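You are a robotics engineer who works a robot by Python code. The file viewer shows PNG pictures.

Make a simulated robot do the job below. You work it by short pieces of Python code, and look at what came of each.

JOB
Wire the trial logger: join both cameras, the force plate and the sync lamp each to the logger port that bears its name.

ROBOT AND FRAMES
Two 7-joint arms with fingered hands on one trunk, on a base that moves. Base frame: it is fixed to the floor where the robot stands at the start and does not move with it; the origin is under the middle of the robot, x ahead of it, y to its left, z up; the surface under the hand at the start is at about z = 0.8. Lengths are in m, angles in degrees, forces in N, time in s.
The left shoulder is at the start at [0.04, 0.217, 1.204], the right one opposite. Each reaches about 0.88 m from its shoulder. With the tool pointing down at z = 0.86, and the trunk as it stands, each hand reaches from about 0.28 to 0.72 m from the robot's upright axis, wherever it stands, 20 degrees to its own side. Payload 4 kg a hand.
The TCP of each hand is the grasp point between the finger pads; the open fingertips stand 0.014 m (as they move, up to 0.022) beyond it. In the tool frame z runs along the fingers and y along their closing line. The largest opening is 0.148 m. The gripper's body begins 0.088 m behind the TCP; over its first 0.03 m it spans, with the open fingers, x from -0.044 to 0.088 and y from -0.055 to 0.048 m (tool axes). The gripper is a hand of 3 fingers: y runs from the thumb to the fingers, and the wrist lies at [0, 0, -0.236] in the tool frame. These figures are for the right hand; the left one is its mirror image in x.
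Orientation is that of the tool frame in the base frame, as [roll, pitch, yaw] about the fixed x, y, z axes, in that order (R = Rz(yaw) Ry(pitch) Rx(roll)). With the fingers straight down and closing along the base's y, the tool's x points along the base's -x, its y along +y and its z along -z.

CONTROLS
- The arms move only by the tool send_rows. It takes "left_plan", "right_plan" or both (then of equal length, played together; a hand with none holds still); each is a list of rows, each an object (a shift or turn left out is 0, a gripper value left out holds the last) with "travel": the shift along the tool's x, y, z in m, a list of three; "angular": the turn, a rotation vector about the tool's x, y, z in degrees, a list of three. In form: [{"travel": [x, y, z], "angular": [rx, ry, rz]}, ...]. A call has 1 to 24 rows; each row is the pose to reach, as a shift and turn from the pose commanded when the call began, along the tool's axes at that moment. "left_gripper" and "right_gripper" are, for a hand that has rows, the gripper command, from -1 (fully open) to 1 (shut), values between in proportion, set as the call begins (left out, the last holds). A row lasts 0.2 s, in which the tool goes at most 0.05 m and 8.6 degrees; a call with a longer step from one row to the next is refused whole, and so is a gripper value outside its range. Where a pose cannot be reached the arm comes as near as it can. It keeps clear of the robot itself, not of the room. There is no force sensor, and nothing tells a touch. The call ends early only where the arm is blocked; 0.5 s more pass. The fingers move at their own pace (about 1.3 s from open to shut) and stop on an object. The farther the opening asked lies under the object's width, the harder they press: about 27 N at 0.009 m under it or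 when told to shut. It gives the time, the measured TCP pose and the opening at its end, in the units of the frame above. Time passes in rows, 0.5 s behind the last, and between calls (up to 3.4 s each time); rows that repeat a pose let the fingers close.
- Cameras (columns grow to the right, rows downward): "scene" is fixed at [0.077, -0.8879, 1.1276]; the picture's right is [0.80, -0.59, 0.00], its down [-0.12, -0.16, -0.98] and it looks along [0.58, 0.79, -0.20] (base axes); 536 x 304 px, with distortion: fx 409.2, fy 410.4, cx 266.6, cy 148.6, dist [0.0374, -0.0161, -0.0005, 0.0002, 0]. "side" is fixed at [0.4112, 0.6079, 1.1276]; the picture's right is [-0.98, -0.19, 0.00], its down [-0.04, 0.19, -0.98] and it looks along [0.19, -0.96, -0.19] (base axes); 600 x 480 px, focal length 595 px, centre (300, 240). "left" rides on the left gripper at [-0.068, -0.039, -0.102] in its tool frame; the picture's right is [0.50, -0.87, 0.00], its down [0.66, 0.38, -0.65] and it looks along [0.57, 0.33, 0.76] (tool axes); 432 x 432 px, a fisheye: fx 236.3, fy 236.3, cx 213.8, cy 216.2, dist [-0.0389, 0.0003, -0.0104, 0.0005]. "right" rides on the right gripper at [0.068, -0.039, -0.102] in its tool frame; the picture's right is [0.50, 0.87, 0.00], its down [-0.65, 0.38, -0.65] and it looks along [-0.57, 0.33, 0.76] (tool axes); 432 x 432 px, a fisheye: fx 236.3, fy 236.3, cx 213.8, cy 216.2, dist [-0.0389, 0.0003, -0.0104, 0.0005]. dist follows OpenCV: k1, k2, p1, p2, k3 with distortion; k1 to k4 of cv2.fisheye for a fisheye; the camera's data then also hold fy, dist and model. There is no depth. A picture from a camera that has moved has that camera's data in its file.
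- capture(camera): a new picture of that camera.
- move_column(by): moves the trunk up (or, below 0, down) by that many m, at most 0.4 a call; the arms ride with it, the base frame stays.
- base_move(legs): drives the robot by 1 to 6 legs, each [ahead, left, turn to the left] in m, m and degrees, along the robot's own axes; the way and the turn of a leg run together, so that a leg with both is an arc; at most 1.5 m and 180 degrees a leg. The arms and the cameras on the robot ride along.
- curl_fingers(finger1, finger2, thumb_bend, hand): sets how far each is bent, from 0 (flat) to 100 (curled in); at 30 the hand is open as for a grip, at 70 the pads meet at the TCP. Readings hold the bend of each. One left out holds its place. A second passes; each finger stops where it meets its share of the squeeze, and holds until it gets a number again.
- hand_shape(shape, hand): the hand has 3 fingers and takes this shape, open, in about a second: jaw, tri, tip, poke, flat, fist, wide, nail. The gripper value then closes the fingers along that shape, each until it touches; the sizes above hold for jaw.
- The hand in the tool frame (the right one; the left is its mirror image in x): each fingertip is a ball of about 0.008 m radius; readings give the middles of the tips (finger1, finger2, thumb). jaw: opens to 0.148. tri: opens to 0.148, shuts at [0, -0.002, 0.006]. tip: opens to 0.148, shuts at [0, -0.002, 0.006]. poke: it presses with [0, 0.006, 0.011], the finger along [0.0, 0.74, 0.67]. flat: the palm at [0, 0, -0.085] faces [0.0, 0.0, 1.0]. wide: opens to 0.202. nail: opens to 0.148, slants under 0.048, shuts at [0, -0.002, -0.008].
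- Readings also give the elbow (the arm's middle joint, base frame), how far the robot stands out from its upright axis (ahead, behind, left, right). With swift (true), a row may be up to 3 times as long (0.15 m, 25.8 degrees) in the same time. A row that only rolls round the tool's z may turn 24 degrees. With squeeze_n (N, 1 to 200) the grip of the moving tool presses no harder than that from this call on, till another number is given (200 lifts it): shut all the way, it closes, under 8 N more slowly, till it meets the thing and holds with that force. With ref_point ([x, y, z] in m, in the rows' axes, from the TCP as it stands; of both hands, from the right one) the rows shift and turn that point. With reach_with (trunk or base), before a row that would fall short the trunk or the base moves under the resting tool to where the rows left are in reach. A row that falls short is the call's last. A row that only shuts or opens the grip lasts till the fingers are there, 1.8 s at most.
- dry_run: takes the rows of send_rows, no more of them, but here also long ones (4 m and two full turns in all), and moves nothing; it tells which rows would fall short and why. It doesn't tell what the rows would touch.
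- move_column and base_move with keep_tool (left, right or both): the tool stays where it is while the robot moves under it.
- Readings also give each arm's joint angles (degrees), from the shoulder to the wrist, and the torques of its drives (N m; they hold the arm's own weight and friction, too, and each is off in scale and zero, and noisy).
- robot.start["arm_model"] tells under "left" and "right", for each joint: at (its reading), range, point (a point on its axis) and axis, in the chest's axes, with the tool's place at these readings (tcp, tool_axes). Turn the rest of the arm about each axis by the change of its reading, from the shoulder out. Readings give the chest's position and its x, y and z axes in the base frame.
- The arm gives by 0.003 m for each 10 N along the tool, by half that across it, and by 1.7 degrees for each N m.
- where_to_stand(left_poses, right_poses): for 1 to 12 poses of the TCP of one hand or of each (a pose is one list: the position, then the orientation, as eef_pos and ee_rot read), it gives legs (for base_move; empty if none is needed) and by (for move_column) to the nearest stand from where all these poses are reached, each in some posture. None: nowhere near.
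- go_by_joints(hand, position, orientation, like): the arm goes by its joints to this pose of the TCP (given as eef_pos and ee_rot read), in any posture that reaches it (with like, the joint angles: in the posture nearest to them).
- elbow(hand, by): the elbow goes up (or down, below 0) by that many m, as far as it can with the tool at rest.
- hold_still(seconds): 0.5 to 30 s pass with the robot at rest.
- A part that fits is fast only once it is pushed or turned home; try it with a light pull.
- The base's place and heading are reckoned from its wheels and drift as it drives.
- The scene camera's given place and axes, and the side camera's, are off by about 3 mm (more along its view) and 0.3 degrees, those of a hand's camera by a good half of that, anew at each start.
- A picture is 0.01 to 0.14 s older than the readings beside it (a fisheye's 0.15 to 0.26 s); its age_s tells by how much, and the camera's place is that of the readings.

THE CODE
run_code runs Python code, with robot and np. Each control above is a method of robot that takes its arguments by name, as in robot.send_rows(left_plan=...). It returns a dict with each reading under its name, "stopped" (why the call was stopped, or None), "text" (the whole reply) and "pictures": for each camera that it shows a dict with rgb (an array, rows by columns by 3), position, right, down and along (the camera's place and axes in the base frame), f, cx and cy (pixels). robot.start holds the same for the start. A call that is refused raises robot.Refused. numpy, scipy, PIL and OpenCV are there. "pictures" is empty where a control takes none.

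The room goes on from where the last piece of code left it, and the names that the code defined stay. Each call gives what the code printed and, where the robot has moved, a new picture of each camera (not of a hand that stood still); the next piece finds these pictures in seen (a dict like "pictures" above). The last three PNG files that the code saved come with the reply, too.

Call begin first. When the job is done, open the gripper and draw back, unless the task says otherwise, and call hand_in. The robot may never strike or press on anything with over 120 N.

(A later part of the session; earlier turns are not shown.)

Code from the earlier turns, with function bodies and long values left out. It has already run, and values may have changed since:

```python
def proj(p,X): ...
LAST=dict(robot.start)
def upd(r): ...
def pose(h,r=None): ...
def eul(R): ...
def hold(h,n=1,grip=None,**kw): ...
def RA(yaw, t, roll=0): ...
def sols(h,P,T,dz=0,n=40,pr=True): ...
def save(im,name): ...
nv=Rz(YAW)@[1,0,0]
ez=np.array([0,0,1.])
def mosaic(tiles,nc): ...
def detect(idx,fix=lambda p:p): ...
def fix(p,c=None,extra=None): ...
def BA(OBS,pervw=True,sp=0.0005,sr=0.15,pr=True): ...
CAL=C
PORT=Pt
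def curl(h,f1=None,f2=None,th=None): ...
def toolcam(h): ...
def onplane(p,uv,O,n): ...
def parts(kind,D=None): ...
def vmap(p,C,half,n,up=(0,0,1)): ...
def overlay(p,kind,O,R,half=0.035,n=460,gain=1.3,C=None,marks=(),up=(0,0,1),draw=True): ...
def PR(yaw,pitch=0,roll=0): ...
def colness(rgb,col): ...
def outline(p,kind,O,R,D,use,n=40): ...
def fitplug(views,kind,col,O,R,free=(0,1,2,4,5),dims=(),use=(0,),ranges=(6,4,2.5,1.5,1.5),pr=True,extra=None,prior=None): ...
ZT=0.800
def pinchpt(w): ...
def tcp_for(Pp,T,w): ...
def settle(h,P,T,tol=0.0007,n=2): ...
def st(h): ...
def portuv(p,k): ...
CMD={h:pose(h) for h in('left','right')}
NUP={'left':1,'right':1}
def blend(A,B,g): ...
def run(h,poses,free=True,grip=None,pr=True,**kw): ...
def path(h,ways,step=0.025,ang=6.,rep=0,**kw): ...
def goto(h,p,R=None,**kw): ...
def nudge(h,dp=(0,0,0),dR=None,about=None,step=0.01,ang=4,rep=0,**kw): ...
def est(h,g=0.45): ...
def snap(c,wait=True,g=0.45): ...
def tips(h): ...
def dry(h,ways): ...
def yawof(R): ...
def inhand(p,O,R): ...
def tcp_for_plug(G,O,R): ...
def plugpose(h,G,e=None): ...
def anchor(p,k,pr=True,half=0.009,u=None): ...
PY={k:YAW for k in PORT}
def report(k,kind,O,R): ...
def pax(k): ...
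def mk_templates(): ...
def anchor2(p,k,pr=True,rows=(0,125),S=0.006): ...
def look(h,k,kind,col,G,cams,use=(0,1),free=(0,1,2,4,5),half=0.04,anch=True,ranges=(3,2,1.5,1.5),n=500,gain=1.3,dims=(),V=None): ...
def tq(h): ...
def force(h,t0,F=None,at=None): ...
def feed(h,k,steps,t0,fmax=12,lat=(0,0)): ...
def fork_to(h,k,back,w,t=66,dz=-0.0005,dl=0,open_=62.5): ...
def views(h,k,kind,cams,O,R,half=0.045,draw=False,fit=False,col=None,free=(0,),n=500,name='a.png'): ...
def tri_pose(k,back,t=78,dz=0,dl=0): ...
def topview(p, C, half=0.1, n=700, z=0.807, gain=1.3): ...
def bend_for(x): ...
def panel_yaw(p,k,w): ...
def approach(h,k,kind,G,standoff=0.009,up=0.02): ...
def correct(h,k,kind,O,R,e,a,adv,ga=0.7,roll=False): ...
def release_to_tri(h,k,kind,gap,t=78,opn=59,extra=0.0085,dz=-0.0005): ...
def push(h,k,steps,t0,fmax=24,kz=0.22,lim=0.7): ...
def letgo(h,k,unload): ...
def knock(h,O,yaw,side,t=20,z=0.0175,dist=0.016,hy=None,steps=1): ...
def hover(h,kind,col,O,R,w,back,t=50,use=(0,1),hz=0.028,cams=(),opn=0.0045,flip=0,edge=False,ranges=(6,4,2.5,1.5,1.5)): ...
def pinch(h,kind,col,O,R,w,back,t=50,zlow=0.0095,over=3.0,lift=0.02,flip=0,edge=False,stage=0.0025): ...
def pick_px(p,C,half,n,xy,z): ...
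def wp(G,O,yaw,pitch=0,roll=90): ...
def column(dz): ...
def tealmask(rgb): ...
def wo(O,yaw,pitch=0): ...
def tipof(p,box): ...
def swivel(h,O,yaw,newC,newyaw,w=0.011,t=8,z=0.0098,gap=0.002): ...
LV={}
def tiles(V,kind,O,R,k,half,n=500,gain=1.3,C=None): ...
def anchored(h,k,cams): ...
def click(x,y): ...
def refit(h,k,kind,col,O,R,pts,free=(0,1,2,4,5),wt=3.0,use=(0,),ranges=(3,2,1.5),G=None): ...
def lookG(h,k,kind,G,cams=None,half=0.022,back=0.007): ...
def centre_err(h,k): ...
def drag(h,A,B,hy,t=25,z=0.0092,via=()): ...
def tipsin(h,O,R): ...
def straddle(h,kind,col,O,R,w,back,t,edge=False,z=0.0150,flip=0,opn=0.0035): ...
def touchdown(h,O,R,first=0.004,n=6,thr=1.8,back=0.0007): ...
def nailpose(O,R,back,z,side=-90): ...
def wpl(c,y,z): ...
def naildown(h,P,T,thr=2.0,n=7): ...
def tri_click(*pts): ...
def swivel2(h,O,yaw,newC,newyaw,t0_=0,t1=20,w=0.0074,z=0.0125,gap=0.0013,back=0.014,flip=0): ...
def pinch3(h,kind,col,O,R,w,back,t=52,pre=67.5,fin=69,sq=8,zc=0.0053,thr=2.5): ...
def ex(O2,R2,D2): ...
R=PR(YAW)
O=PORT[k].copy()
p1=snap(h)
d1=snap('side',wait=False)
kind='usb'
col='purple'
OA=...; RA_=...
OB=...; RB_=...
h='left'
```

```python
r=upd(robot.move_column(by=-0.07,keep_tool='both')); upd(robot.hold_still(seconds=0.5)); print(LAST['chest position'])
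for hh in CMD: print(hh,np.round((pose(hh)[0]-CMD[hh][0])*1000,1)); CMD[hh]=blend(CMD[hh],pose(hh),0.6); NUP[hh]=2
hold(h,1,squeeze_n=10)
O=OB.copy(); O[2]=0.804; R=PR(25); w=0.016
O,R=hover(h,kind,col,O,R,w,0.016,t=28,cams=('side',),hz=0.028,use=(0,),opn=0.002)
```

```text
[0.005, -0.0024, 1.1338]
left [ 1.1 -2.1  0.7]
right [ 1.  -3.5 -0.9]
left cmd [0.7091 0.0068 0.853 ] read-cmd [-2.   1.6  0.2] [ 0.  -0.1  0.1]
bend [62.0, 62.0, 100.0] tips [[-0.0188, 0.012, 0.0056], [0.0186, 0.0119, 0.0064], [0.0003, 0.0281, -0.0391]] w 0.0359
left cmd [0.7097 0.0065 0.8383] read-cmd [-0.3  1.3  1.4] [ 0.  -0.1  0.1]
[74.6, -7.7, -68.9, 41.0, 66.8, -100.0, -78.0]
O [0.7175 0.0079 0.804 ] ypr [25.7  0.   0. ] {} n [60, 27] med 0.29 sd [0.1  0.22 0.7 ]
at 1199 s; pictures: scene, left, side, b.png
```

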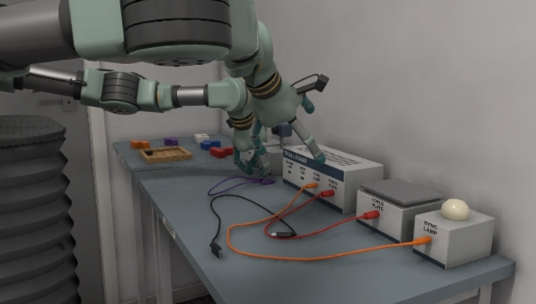

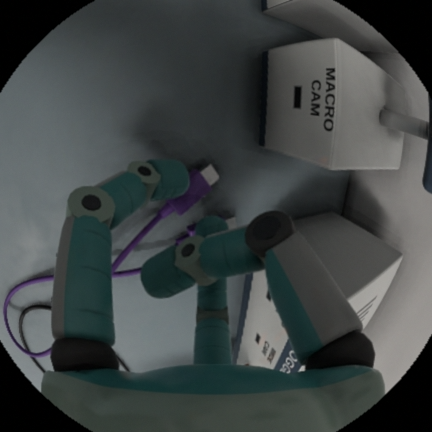

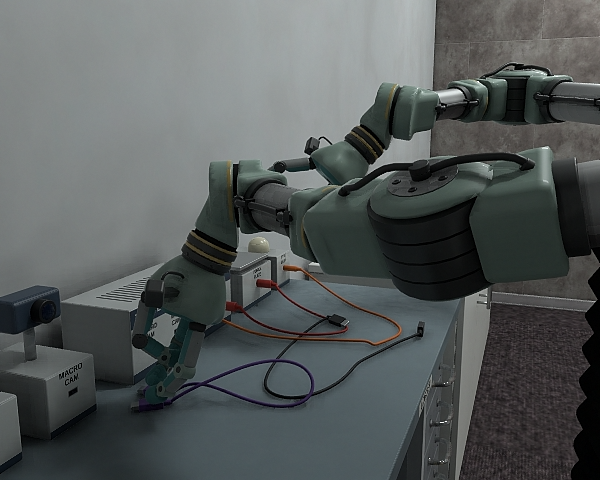

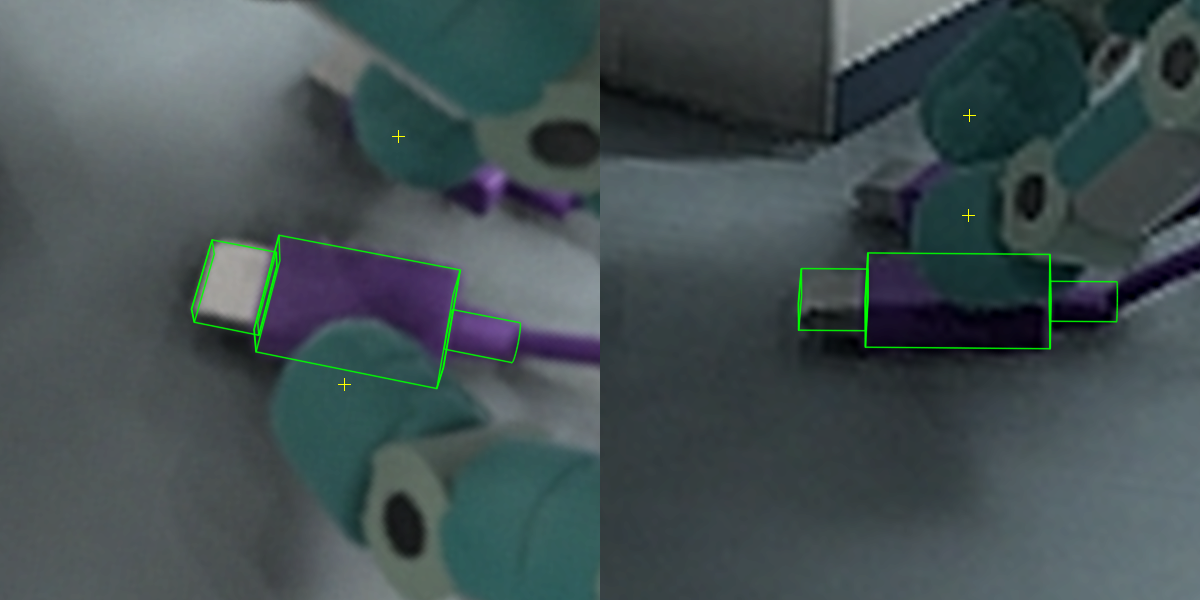

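```python
curl(h,64.3,64.3)
T=RA(yawof(R),28); Pp=O-0.016*R[:,0]; Pp[2]=ZT+0.016; goto(h,tcp_for(Pp,T,w),T,step=0.005)
pa=snap(h); O,R,_=fitplug([pa],kind,col,O,R,free=(0,1,5),use=(0,),ranges=(3,2,1.5)); print(tipsin(h,O,R))
Pp=O-0.016*R[:,0]; Pp[2]=ZT+0.0108; goto(h,tcp_for(Pp,T,w),T,step=0.003,free=False); t0=tq(h)
nudge(h,-ez*0.0013,free=False); print(np.round(force(h,t0),1),tipsin(h,O,R))
hold(h,1,squeeze_n=8); curl(h,66,66); pb=snap(h); print(tipsin(h,O,R))
N=np.array([0.690,0.052,Pp[2]-0.0013]); T2=RA(8,28)
goto(h,tcp_for(N,T2,w),T2,step=0.005,ang=3,free=False); pc=snap(h); sd=snap('side',wait=False)
O2,R2,_=fitplug([pc],kind,col,np.r_[(N+0.015*PR(8)[:,0])[:2],0.804],PR(8),free=(0,1,5),use=(0,),ranges=(4,3,2,1.5)); print(tipsin(h,O2,R2))
save(mosaic([overlay(q,kind,O,R,0.04,500,gain=1.8) for q in (pa,pb)]+[overlay(q,kind,O2,R2,0.05,500,marks=tips(h),gain=1.8) for q in (pc,sd)],2),'a.png')
```

```text
bend [64.0, 64.0, 100.0] tips [[-0.0168, 0.0102, 0.0067], [0.0155, 0.0105, 0.0061], [0.0003, 0.0281, -0.0391]] w 0.0361
left cmd [0.7085 0.004  0.8261] read-cmd [0.1 2.4 0.9] [-0.4  0.3 -0.1]
O [0.7182 0.0078 0.804 ] ypr [25.6  0.   0. ] {} n [59] med 0.14 sd [0.09 0.18 0.58]
[[-15.8, 17.2, 12.4], [-16.4, -14.1, 12.2]]
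left cmd [0.7091 0.0035 0.8207] read-cmd [0.8 2.6 0.2] [ 0.1  0.  -0.1]
left cmd [0.7091 0.0035 0.8194] read-cmd [0.1 1.5 1.4] [ 0.2 -0.1 -0. ]
[-0.   0.6  3.2] [[-15.5, 16.4, 6.0], [-15.0, -15.2, 7.2]]
bend [67.0, 64.0, 100.0] tips [[-0.0117, 0.0065, 0.0061], [0.0171, 0.0086, 0.0059], [0.0004, 0.0278, -0.0377]] w 0.035
[[-14.5, 13.6, 5.2], [-14.9, -16.8, 7.1]]
left cmd [0.6958 0.0528 0.8194] read-cmd [-1.4  1.2  1.6] [-0.2  0.1 -0.1]
O [0.7049 0.0532 0.804 ] ypr [24.5  0.   0. ] {} n [50] med 0.15 sd [0.08 0.2  0.59]
[[-8.2, 17.9, 8.0], [-19.5, -18.5, 5.3]]
at 1210 s; pictures: scene, left, side, a.png
```

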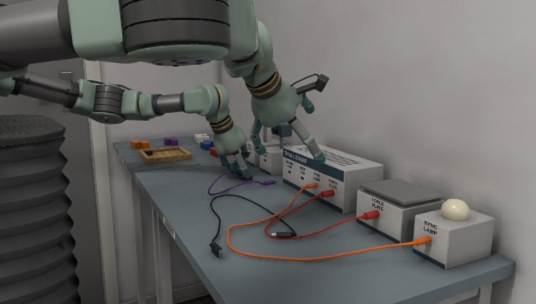

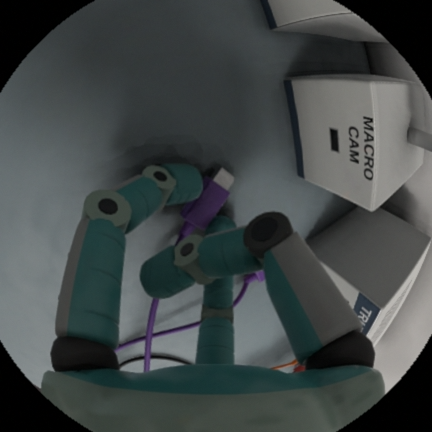

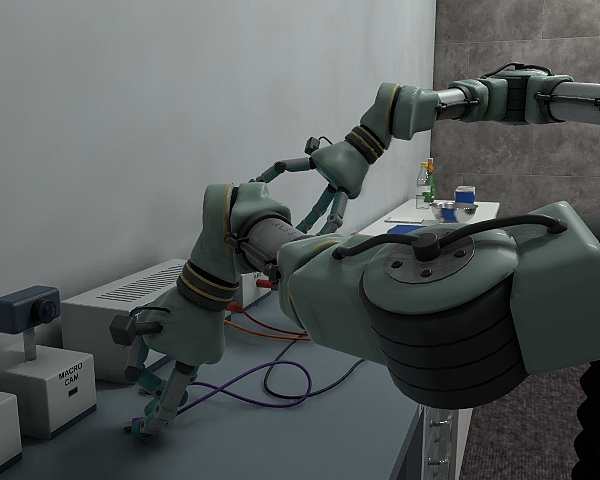

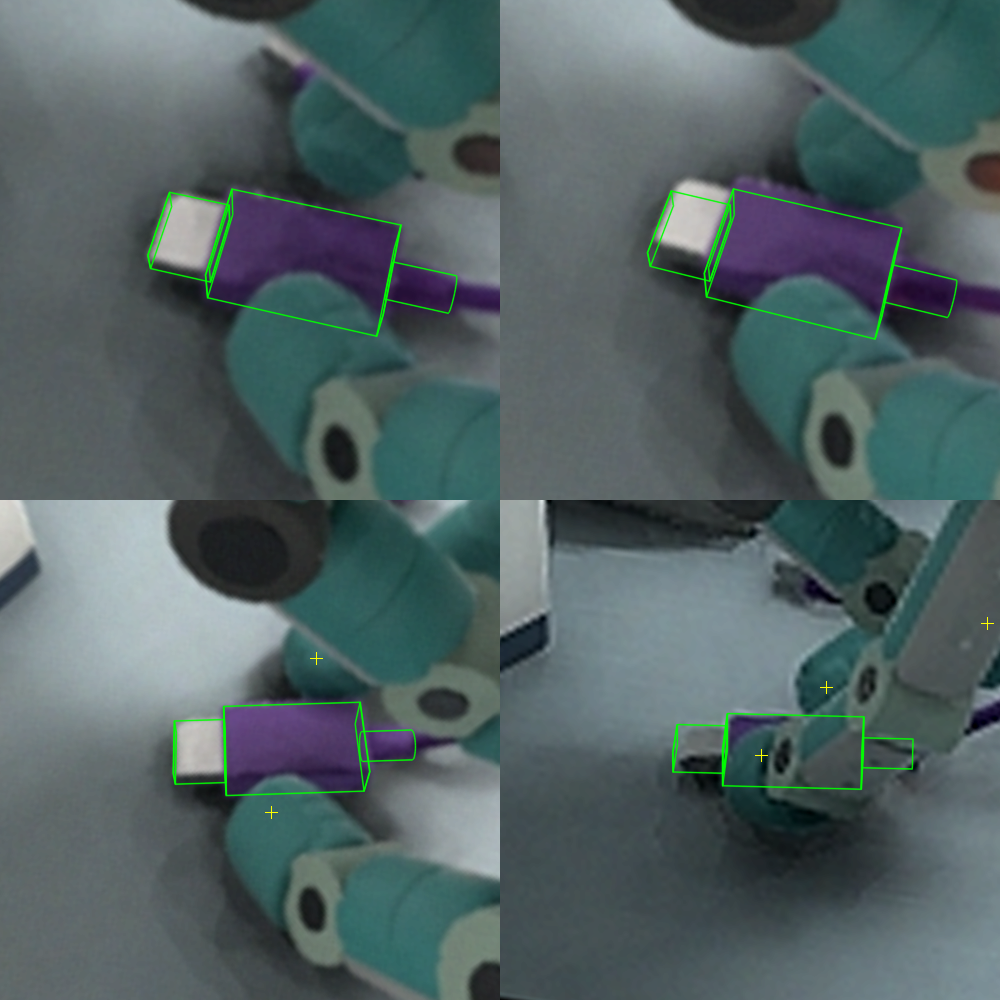

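```python
print(LAST[h+'_bend']); hold(h,1,squeeze_n=10); curl(h,60,60); nudge(h,ez*0.02,step=0.005)
O,R=O2,R2
G=pinch3(h,kind,col,O,R,0.016,0.018,t=47,pre=65.3,fin=67.2,sq=8,zc=0.004)
```

```text
[66.0, 60.0, 100.0]
bend [60.0, 61.0, 100.0] tips [[-0.0228, 0.013, 0.0059], [0.0208, 0.0138, 0.005], [0.0007, 0.0287, -0.0382]] w 0.0371
left cmd [0.6956 0.0533 0.8397] read-cmd [-1.4  2.6  1.6] [-0.   0.1  0. ]
left cmd [0.6906 0.0469 0.8524] read-cmd [-0.9  1.   0.4] [ 0.  -0.  -0.1]
bend [61.0, 61.0, 100.0] tips [[-0.0215, 0.0135, 0.0058], [0.0211, 0.0121, 0.0064], [0.0001, 0.0282, -0.0383]] w 0.0362
left cmd [0.6905 0.0469 0.8372] read-cmd [-1.2  1.  -1. ] [ 0.1  0.  -0.1]
[66.2, 4.0, -74.9, 71.2, 52.0, -110.7, -58.6]
O [0.702 0.058 0.804] ypr [35.4  0.   0. ] {} n [52] med 0.27 sd [0.11 0.23 0.82]
O [0.7003 0.0598 0.804 ] ypr [37.6  0.   0. ] {} n [55] med 0.23 sd [0.13 0.21 0.73]
centre err [-0.8  1.9  0. ] yaw err 2.3 [[-20.4, 19.6, 9.5], [-20.7, -23.0, 10.0]]
bend [62.0, 62.0, 99.0] tips [[-0.0211, 0.0127, 0.0056], [0.0201, 0.0111, 0.0061], [0.0007, 0.0284, -0.0383]] w 0.0362
bend [65.0, 65.0, 100.0] tips [[-0.0156, 0.0094, 0.0058], [0.0151, 0.0087, 0.0062], [0.0007, 0.0284, -0.0383]] w 0.0356
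[[-17.0, 16.2, 7.6], [-16.5, -14.5, 7.7]]
[1.  0.6 0. ] [[-17.1, 14.9, 7.8], [-18.0, -15.1, 7.0]] [65.0, 65.0, 100.0] 0.8213
[-0.1  0.2  1.5] [[-16.0, 14.8, 4.7], [-17.0, -15.7, 4.8]] [65.0, 64.0, 100.0] 0.8203
[-0.7  0.3  2.4] [[-15.6, 15.0, 3.7], [-16.6, -15.5, 3.8]] [65.0, 65.0, 100.0] 0.8193
[ 0.5 -0.   1.4] [[-15.7, 16.4, 4.5], [-16.6, -15.2, 5.8]] [65.0, 65.0, 100.0] 0.8183
[2.2 0.  4. ] [[-16.3, 14.6, 3.4], [-15.9, -15.2, 4.5]] [65.0, 65.0, 100.0] 0.8173
bend [65.0, 65.0, 99.0] tips [[-0.0149, 0.0078, 0.0057], [0.0149, 0.0071, 0.0072], [-0.0006, 0.0287, -0.0389]] w 0.0372
[65.0, 65.0, 100.0] [[-15.9, 15.0, 4.1], [-14.7, -14.7, 4.2]]
left cmd [0.6882 0.0508 0.8273] read-cmd [ 0.9  1.1 -2.1] [ 0.2  0.2 -0. ]
[64.0, 64.0, 100.0] [[-0.0154, 0.0091, 0.0083], [0.0149, 0.0092, 0.0069]]
[64.0, 64.0, 100.0] [[-0.0154, 0.0091, 0.0083], [0.0149, 0.0092, 0.0069]]
O [0.7007 0.0597 0.8104] ypr [35.  0.  0.] {} n [43] med 0.15 sd [0.09 0.2  1.23]
[[-15.5, 15.4, 3.9], [-15.5, -15.0, 4.7]]
at 1236 s; pictures: scene, left, side, b.png, a.png
```

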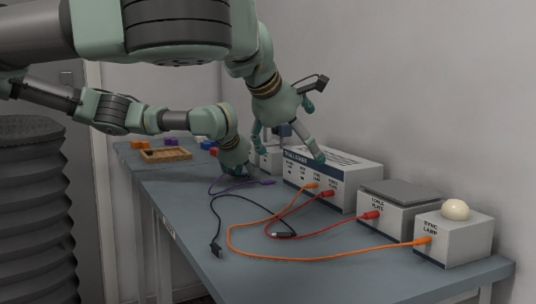

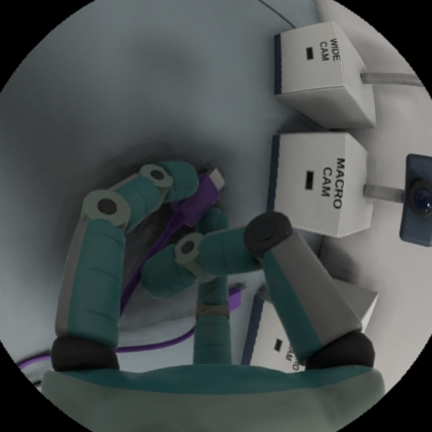

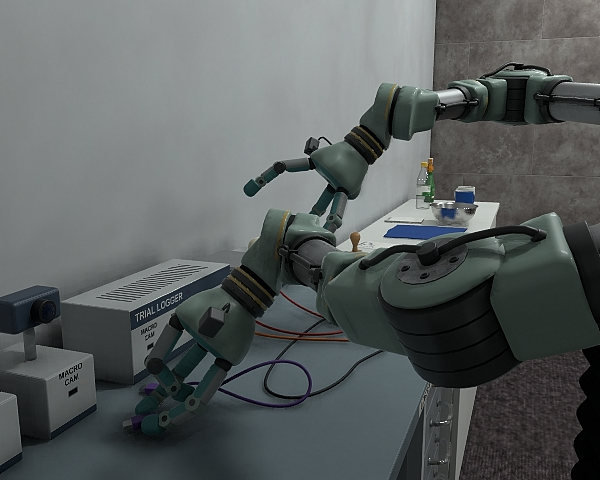

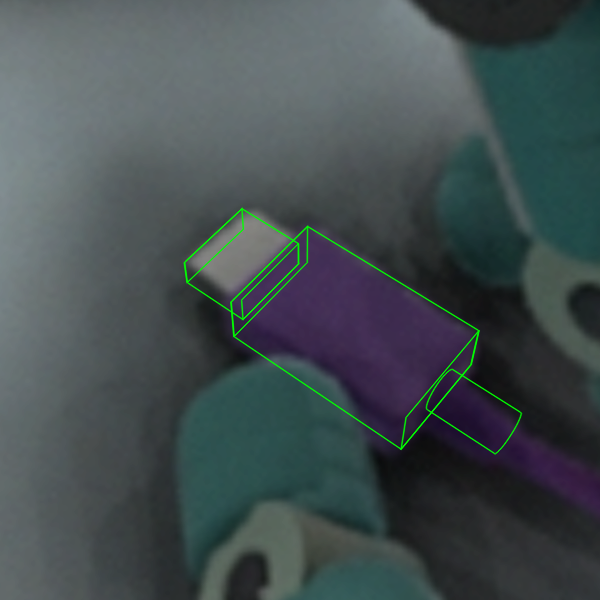

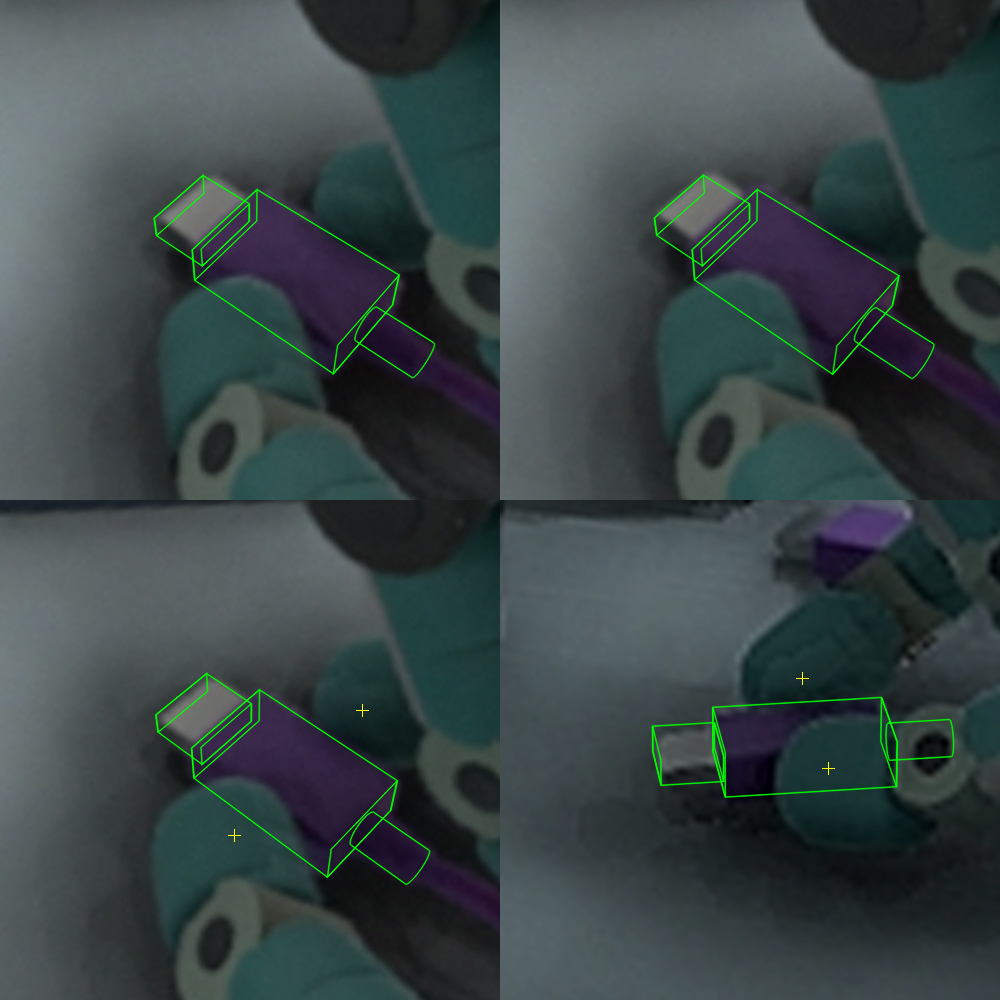

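```python
k='Dm'; F=PR(PY[k]); print(PY)
P,T=tcp_for_plug(G,PORT[k]-(0.010+0.010)*nv+ez*0.001,F)
Pm,Tm=tcp_for_plug(G,np.array([0.715,0.066,0.832]),PR(10))
path(h,[(CMD[h][0]+ez*0.01,CMD[h][1]),(Pm,Tm),(P-0.012*nv,T),(P,T)],step=0.006,ang=4); print(LAST[h+'_bend'],LAST[h+'_fingertips'][:2],LAST[h+'_joint angles'])
O,R,e,a=lookG(h,k,kind,G,half=0.028,back=0.016); print(LAST[h+'_bend'],LAST[h+'_fingertips'][:2])
```

```text
{'Lm': -9.8, 'Lw': -9.8, 'Ls': -9.8, 'Lf': -9.8, 'Df': -9.8, 'Ds': -9.8, 'Dm': -9.8, 'Dw': -9.8}
left cmd [0.7336 0.0664 0.8578] read-cmd [0.2 0.7 0.9] [-0.1 -0.1 -0.1]
[64.0, 64.0, 99.0] [[-0.0154, 0.0091, 0.0083], [0.0149, 0.0092, 0.0069]] [71.8, 18.8, -78.6, 76.6, 53.7, -72.4, -102.1]
left anchor shift mm [-0.5  0.6 -0.8] ncc 0.98
tip (ahead,left,up) mm [-10.52   0.8    0.58] yaw,pitch(down+),roll [-0. -0. -0.]
[64.0, 64.0, 100.0] [[-0.0154, 0.0091, 0.0083], [0.0149, 0.0092, 0.0069]]
at 1240 s; pictures: scene, left, side, a.png
```

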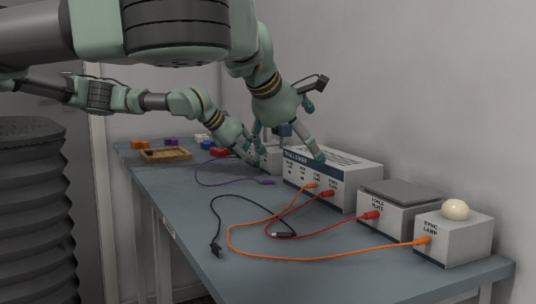

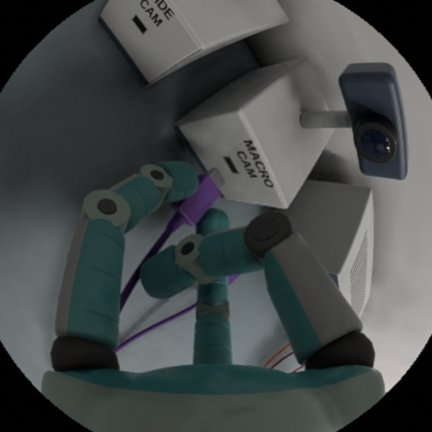

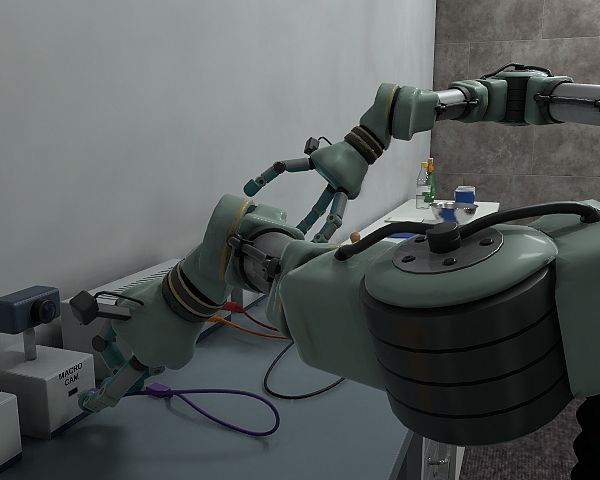

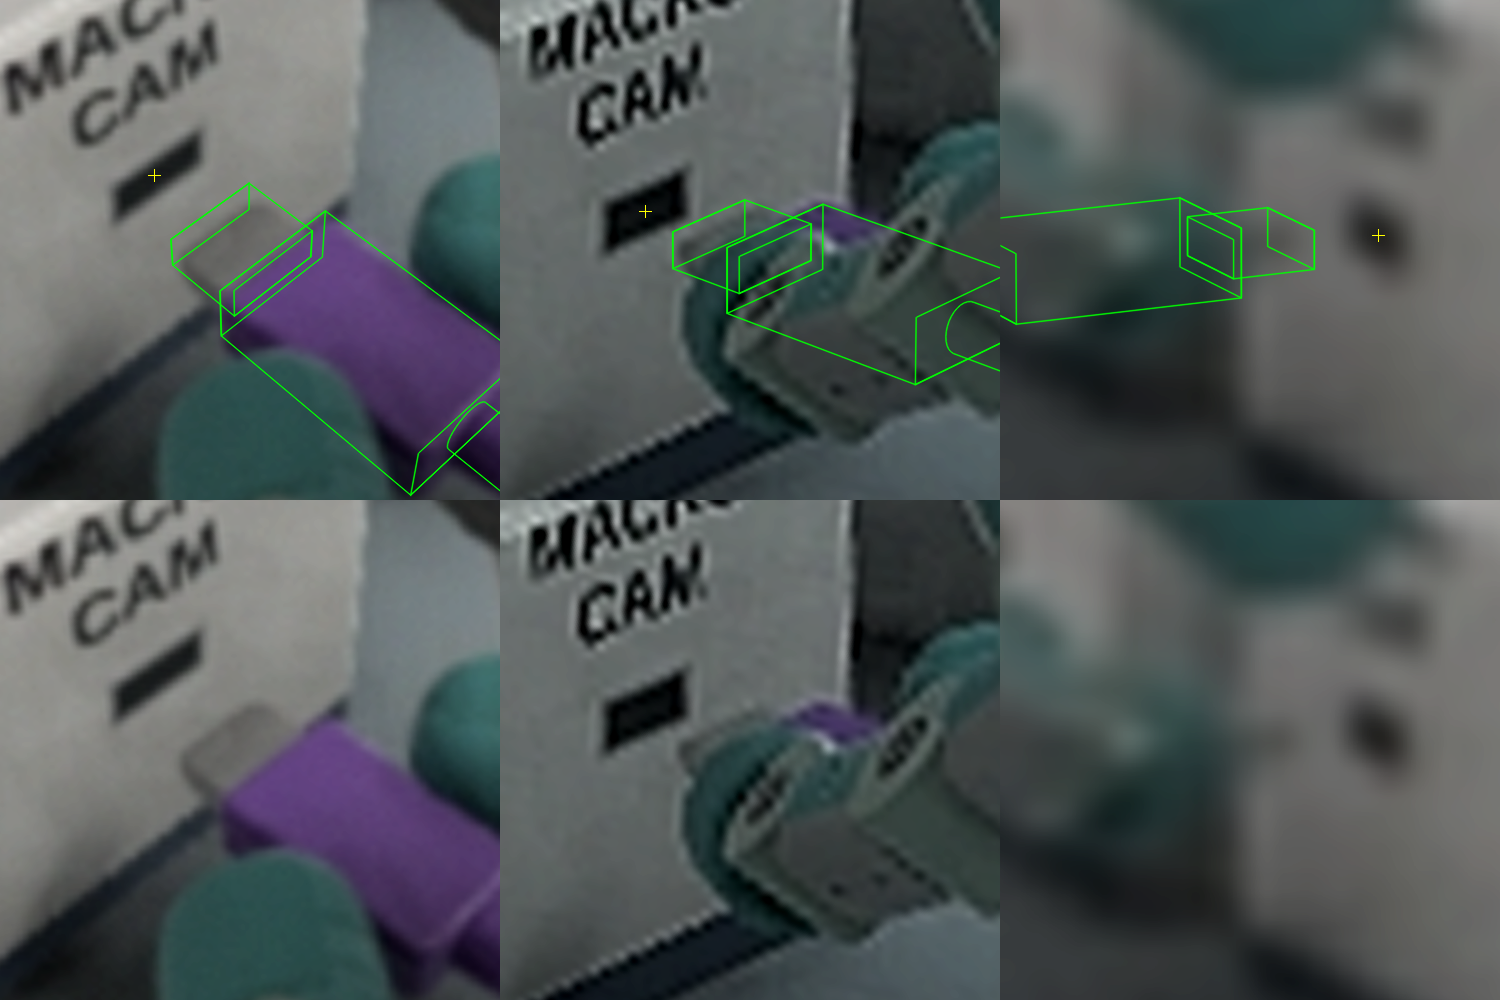

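```python
def fitusb(h,k,col,O,R,pts=(),wt=2,mid=True,free=(0,1,2,3,4,5),use=(0,),ranges=(3,2,1.5,1.5),nv_=1,show=True):
    V=LV['V']; ob=[(click(*xy),np.array(m,float)*1e-3) for xy,m in pts]; Pt,Tt=V[0]['tcp']
    c=Pt+Tt@np.array(LAST[h+'_fingertips'][:2]).mean(0)
    def ex(O2,R2,D2):
        r=[(proj(V[i],O2+R2@m)[0]-u) for (i,u),m in ob]*int(wt)
        if mid: r+=[np.array([(c-O2)@R2[:,1]*1000*1.0])]*4
        return np.concatenate(r) if r else np.zeros(1)
    O,R,_=fitplug(V[:nv_],'usb',col,O,R,use=use,free=free,ranges=ranges,extra=ex)
    print('res',np.round(ex(O,R,None)[:2*len(ob)],1),'pinch centre in plug',np.round((c-O)@R*1000,1))
    e,a=report(k,'usb',O,R) if k else (None,None)
    if show: tiles(V,'usb',O,R,k,LV['half'],LV['n'],C=LV['C'],gain=1.6)
    return inhand(V[0],O,R),O,R,e,a
G,O,R,e,a=fitusb(h,k,col,O,R,pts=[((226,293),(0,8,4)),((333,214),(0,-8,4)),((428,445),(-27.5,8,4)),((826,200),(0,-8,4))])
```

```text
O [0.7471 0.0656 0.8415] ypr [-8.2 -2.4  2.5] {} n [49] med 0.12 sd [0.17 0.26 0.41 1.74 1.8  0.61]
res [-0.3 -0.3 -0.3 -1.1 -2.7  0.  -0.1  0.7] pinch centre in plug [-14.5   0.1   4.4]
tip (ahead,left,up) mm [-11.39   1.75   1.44] yaw,pitch(down+),roll [ 1.6 -2.4  2.5]
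at 1240 s; pictures: a.png
```

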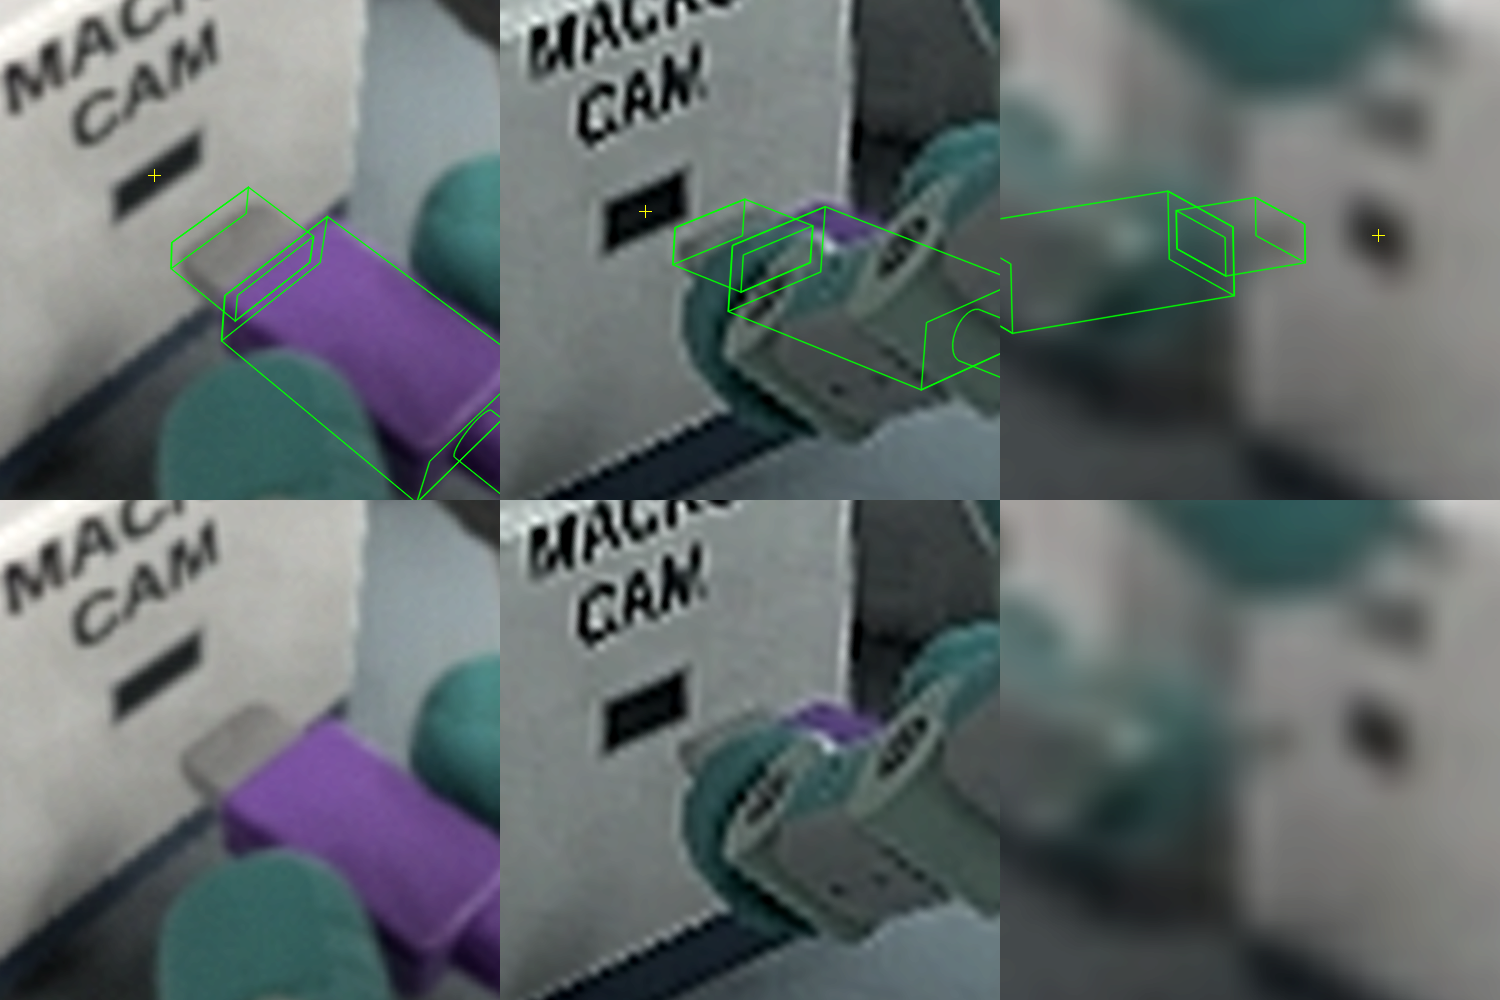

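```python
correct(h,k,kind,O,R,e,a,-e[0]-0.0025,ga=0.6,roll=True)
O,R,e,a=lookG(h,k,kind,G,half=0.02,back=0.008); print(LAST[h+'_bend'],LAST[h+'_fingertips'][:2])
G,O,R,e,a=fitusb(h,k,col,O,R,free=(0,1,2),ranges=(2,1.5))
```

```text
left cmd [0.7426 0.0639 0.857 ] read-cmd [-0.5  0.6  0.1] [-0.1 -0.1 -0. ]
left anchor shift mm [-0.1  0.7 -0.7] ncc 0.97
tip (ahead,left,up) mm [-2.39  0.06 -0.13] yaw,pitch(down+),roll [ 0.6 -0.9  1. ]
[64.0, 64.0, 99.0] [[-0.0154, 0.0091, 0.0083], [0.0149, 0.0092, 0.0069]]
O [0.7546 0.0627 0.8391] ypr [-9.2 -0.9  1. ] {} n [48] med 0.19 sd [0.22 0.29 0.43]
res [] pinch centre in plug [-13.4   0.2   5.6]
tip (ahead,left,up) mm [-3.48  0.   -1.28] yaw,pitch(down+),roll [ 0.6 -0.9  1. ]
at 1242 s; pictures: scene, left, side, a.png
```

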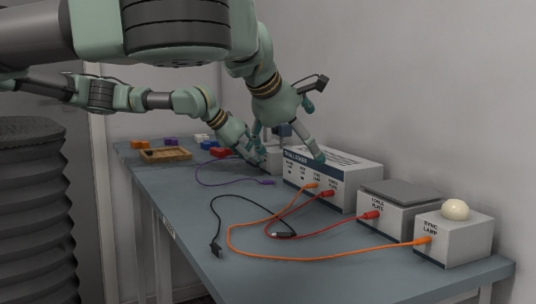

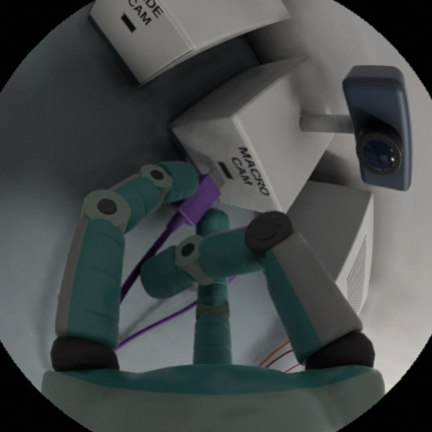

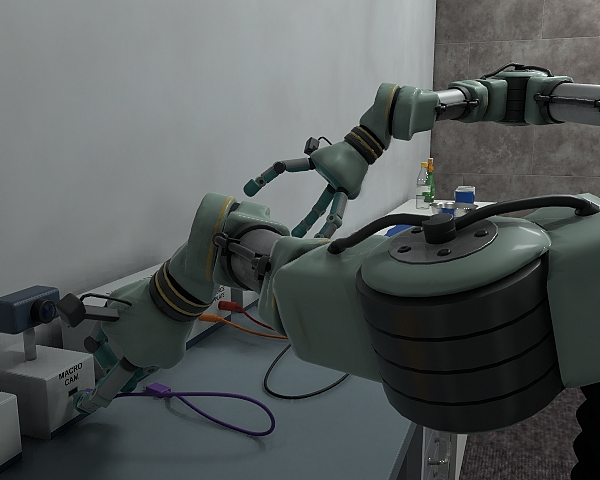

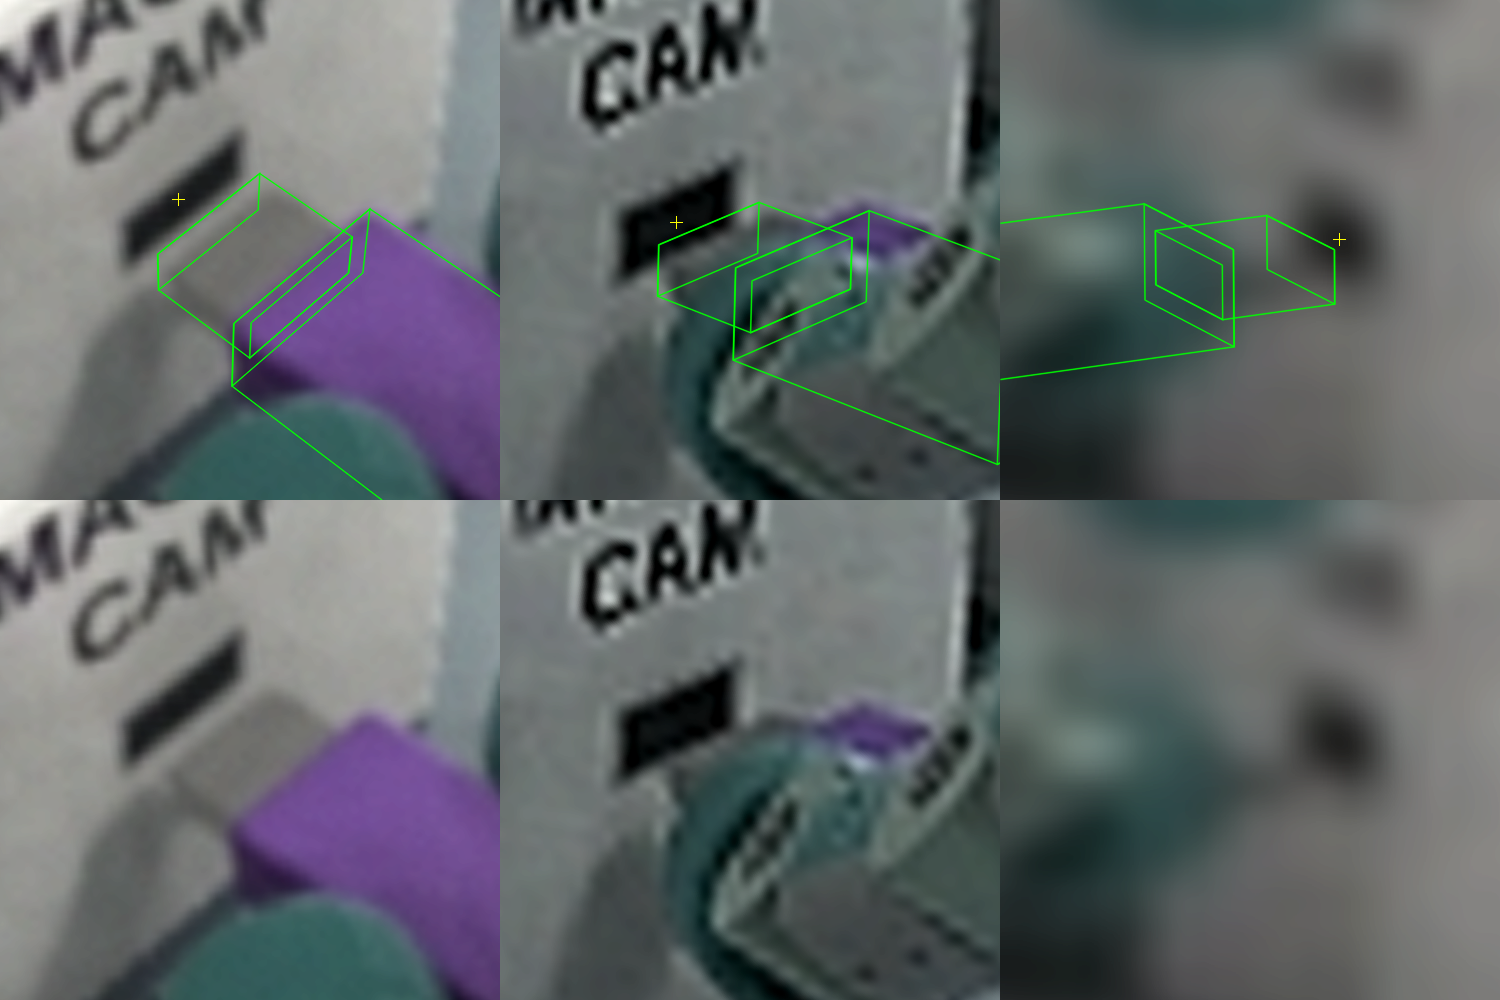

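```python
print(h,k,kind,col,O,eul(R) if 'eul' in globals() else R,e,a)
```

```text
left Dm usb purple [0.7546 0.0627 0.8391] [ 1.0261 -0.9497 -9.1528] [-0.0035  0.     -0.0013] [ 0.6472 -0.9497  1.0261]
at 1242 s; pictures: none, as the robot has not moved
```

```python
nudge(h,F@np.array([0.0008,0,0.0014]),free=False,step=0.004)
O,R,e,a=lookG(h,k,kind,G)
G,O,R,e,a=fitusb(h,k,col,O,R)
```

```text
left cmd [0.7434 0.0638 0.8584] read-cmd [ 0.1  0.2 -0.2] [ 0.  -0.1 -0. ]
left anchor shift mm [ 0.1  0.5 -0.4] ncc 0.97
tip (ahead,left,up) mm [-2.24 -0.17  0.43] yaw,pitch(down+),roll [ 0.6 -0.9  1. ]
O [0.7557 0.0617 0.8399] ypr [-11.3   3.1  -1.9] {} n [48] med 0.06 sd [0.24 0.32 0.44 2.03 1.64 0.87]
res [] pinch centre in plug [-13.8   0.    5.5]
tip (ahead,left,up) mm [-2.28 -1.17 -1.19] yaw,pitch(down+),roll [-1.5  3.1 -1.9]
at 1243 s; pictures: scene, side, a.png
```

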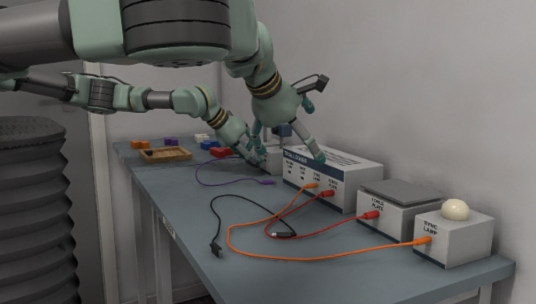

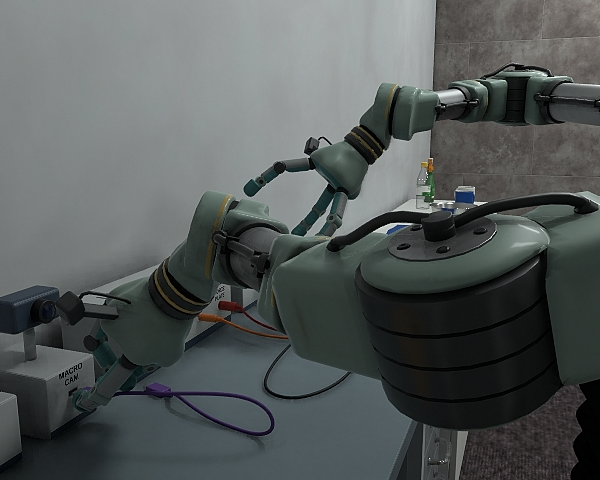

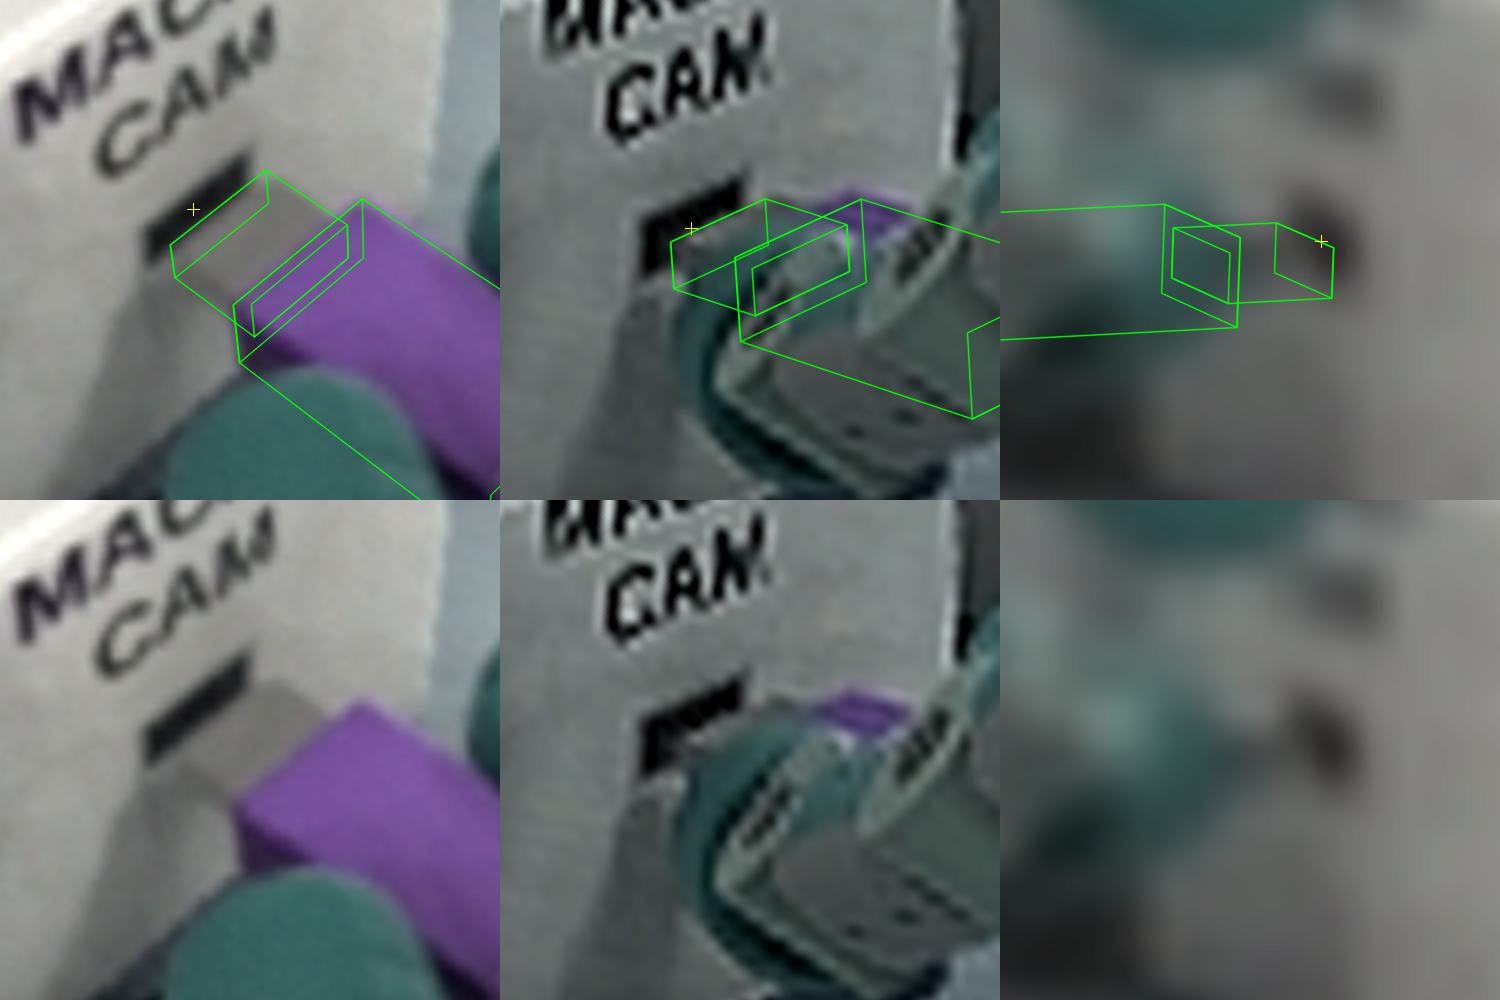

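```python
G2,O2,R2,e2,a2=fitusb(h,k,col,O,R,pts=[((362,699),(0,-8,4)),((235,806),(0,8,4)),((853,690),(0,-8,4))],wt=3)
```

```text
O [0.7557 0.0616 0.8398] ypr [-11.1   3.   -2.3] {} n [50] med 0.10 sd [0.21 0.28 0.39 1.41 1.44 0.73]
res [ 0.1 -0.   0.1 -0.3  0.7  0.6] pinch centre in plug [-13.8   0.    5.6]
tip (ahead,left,up) mm [-2.27 -1.16 -1.21] yaw,pitch(down+),roll [-1.3  3.  -2.3]
at 1243 s; pictures: a.png
```

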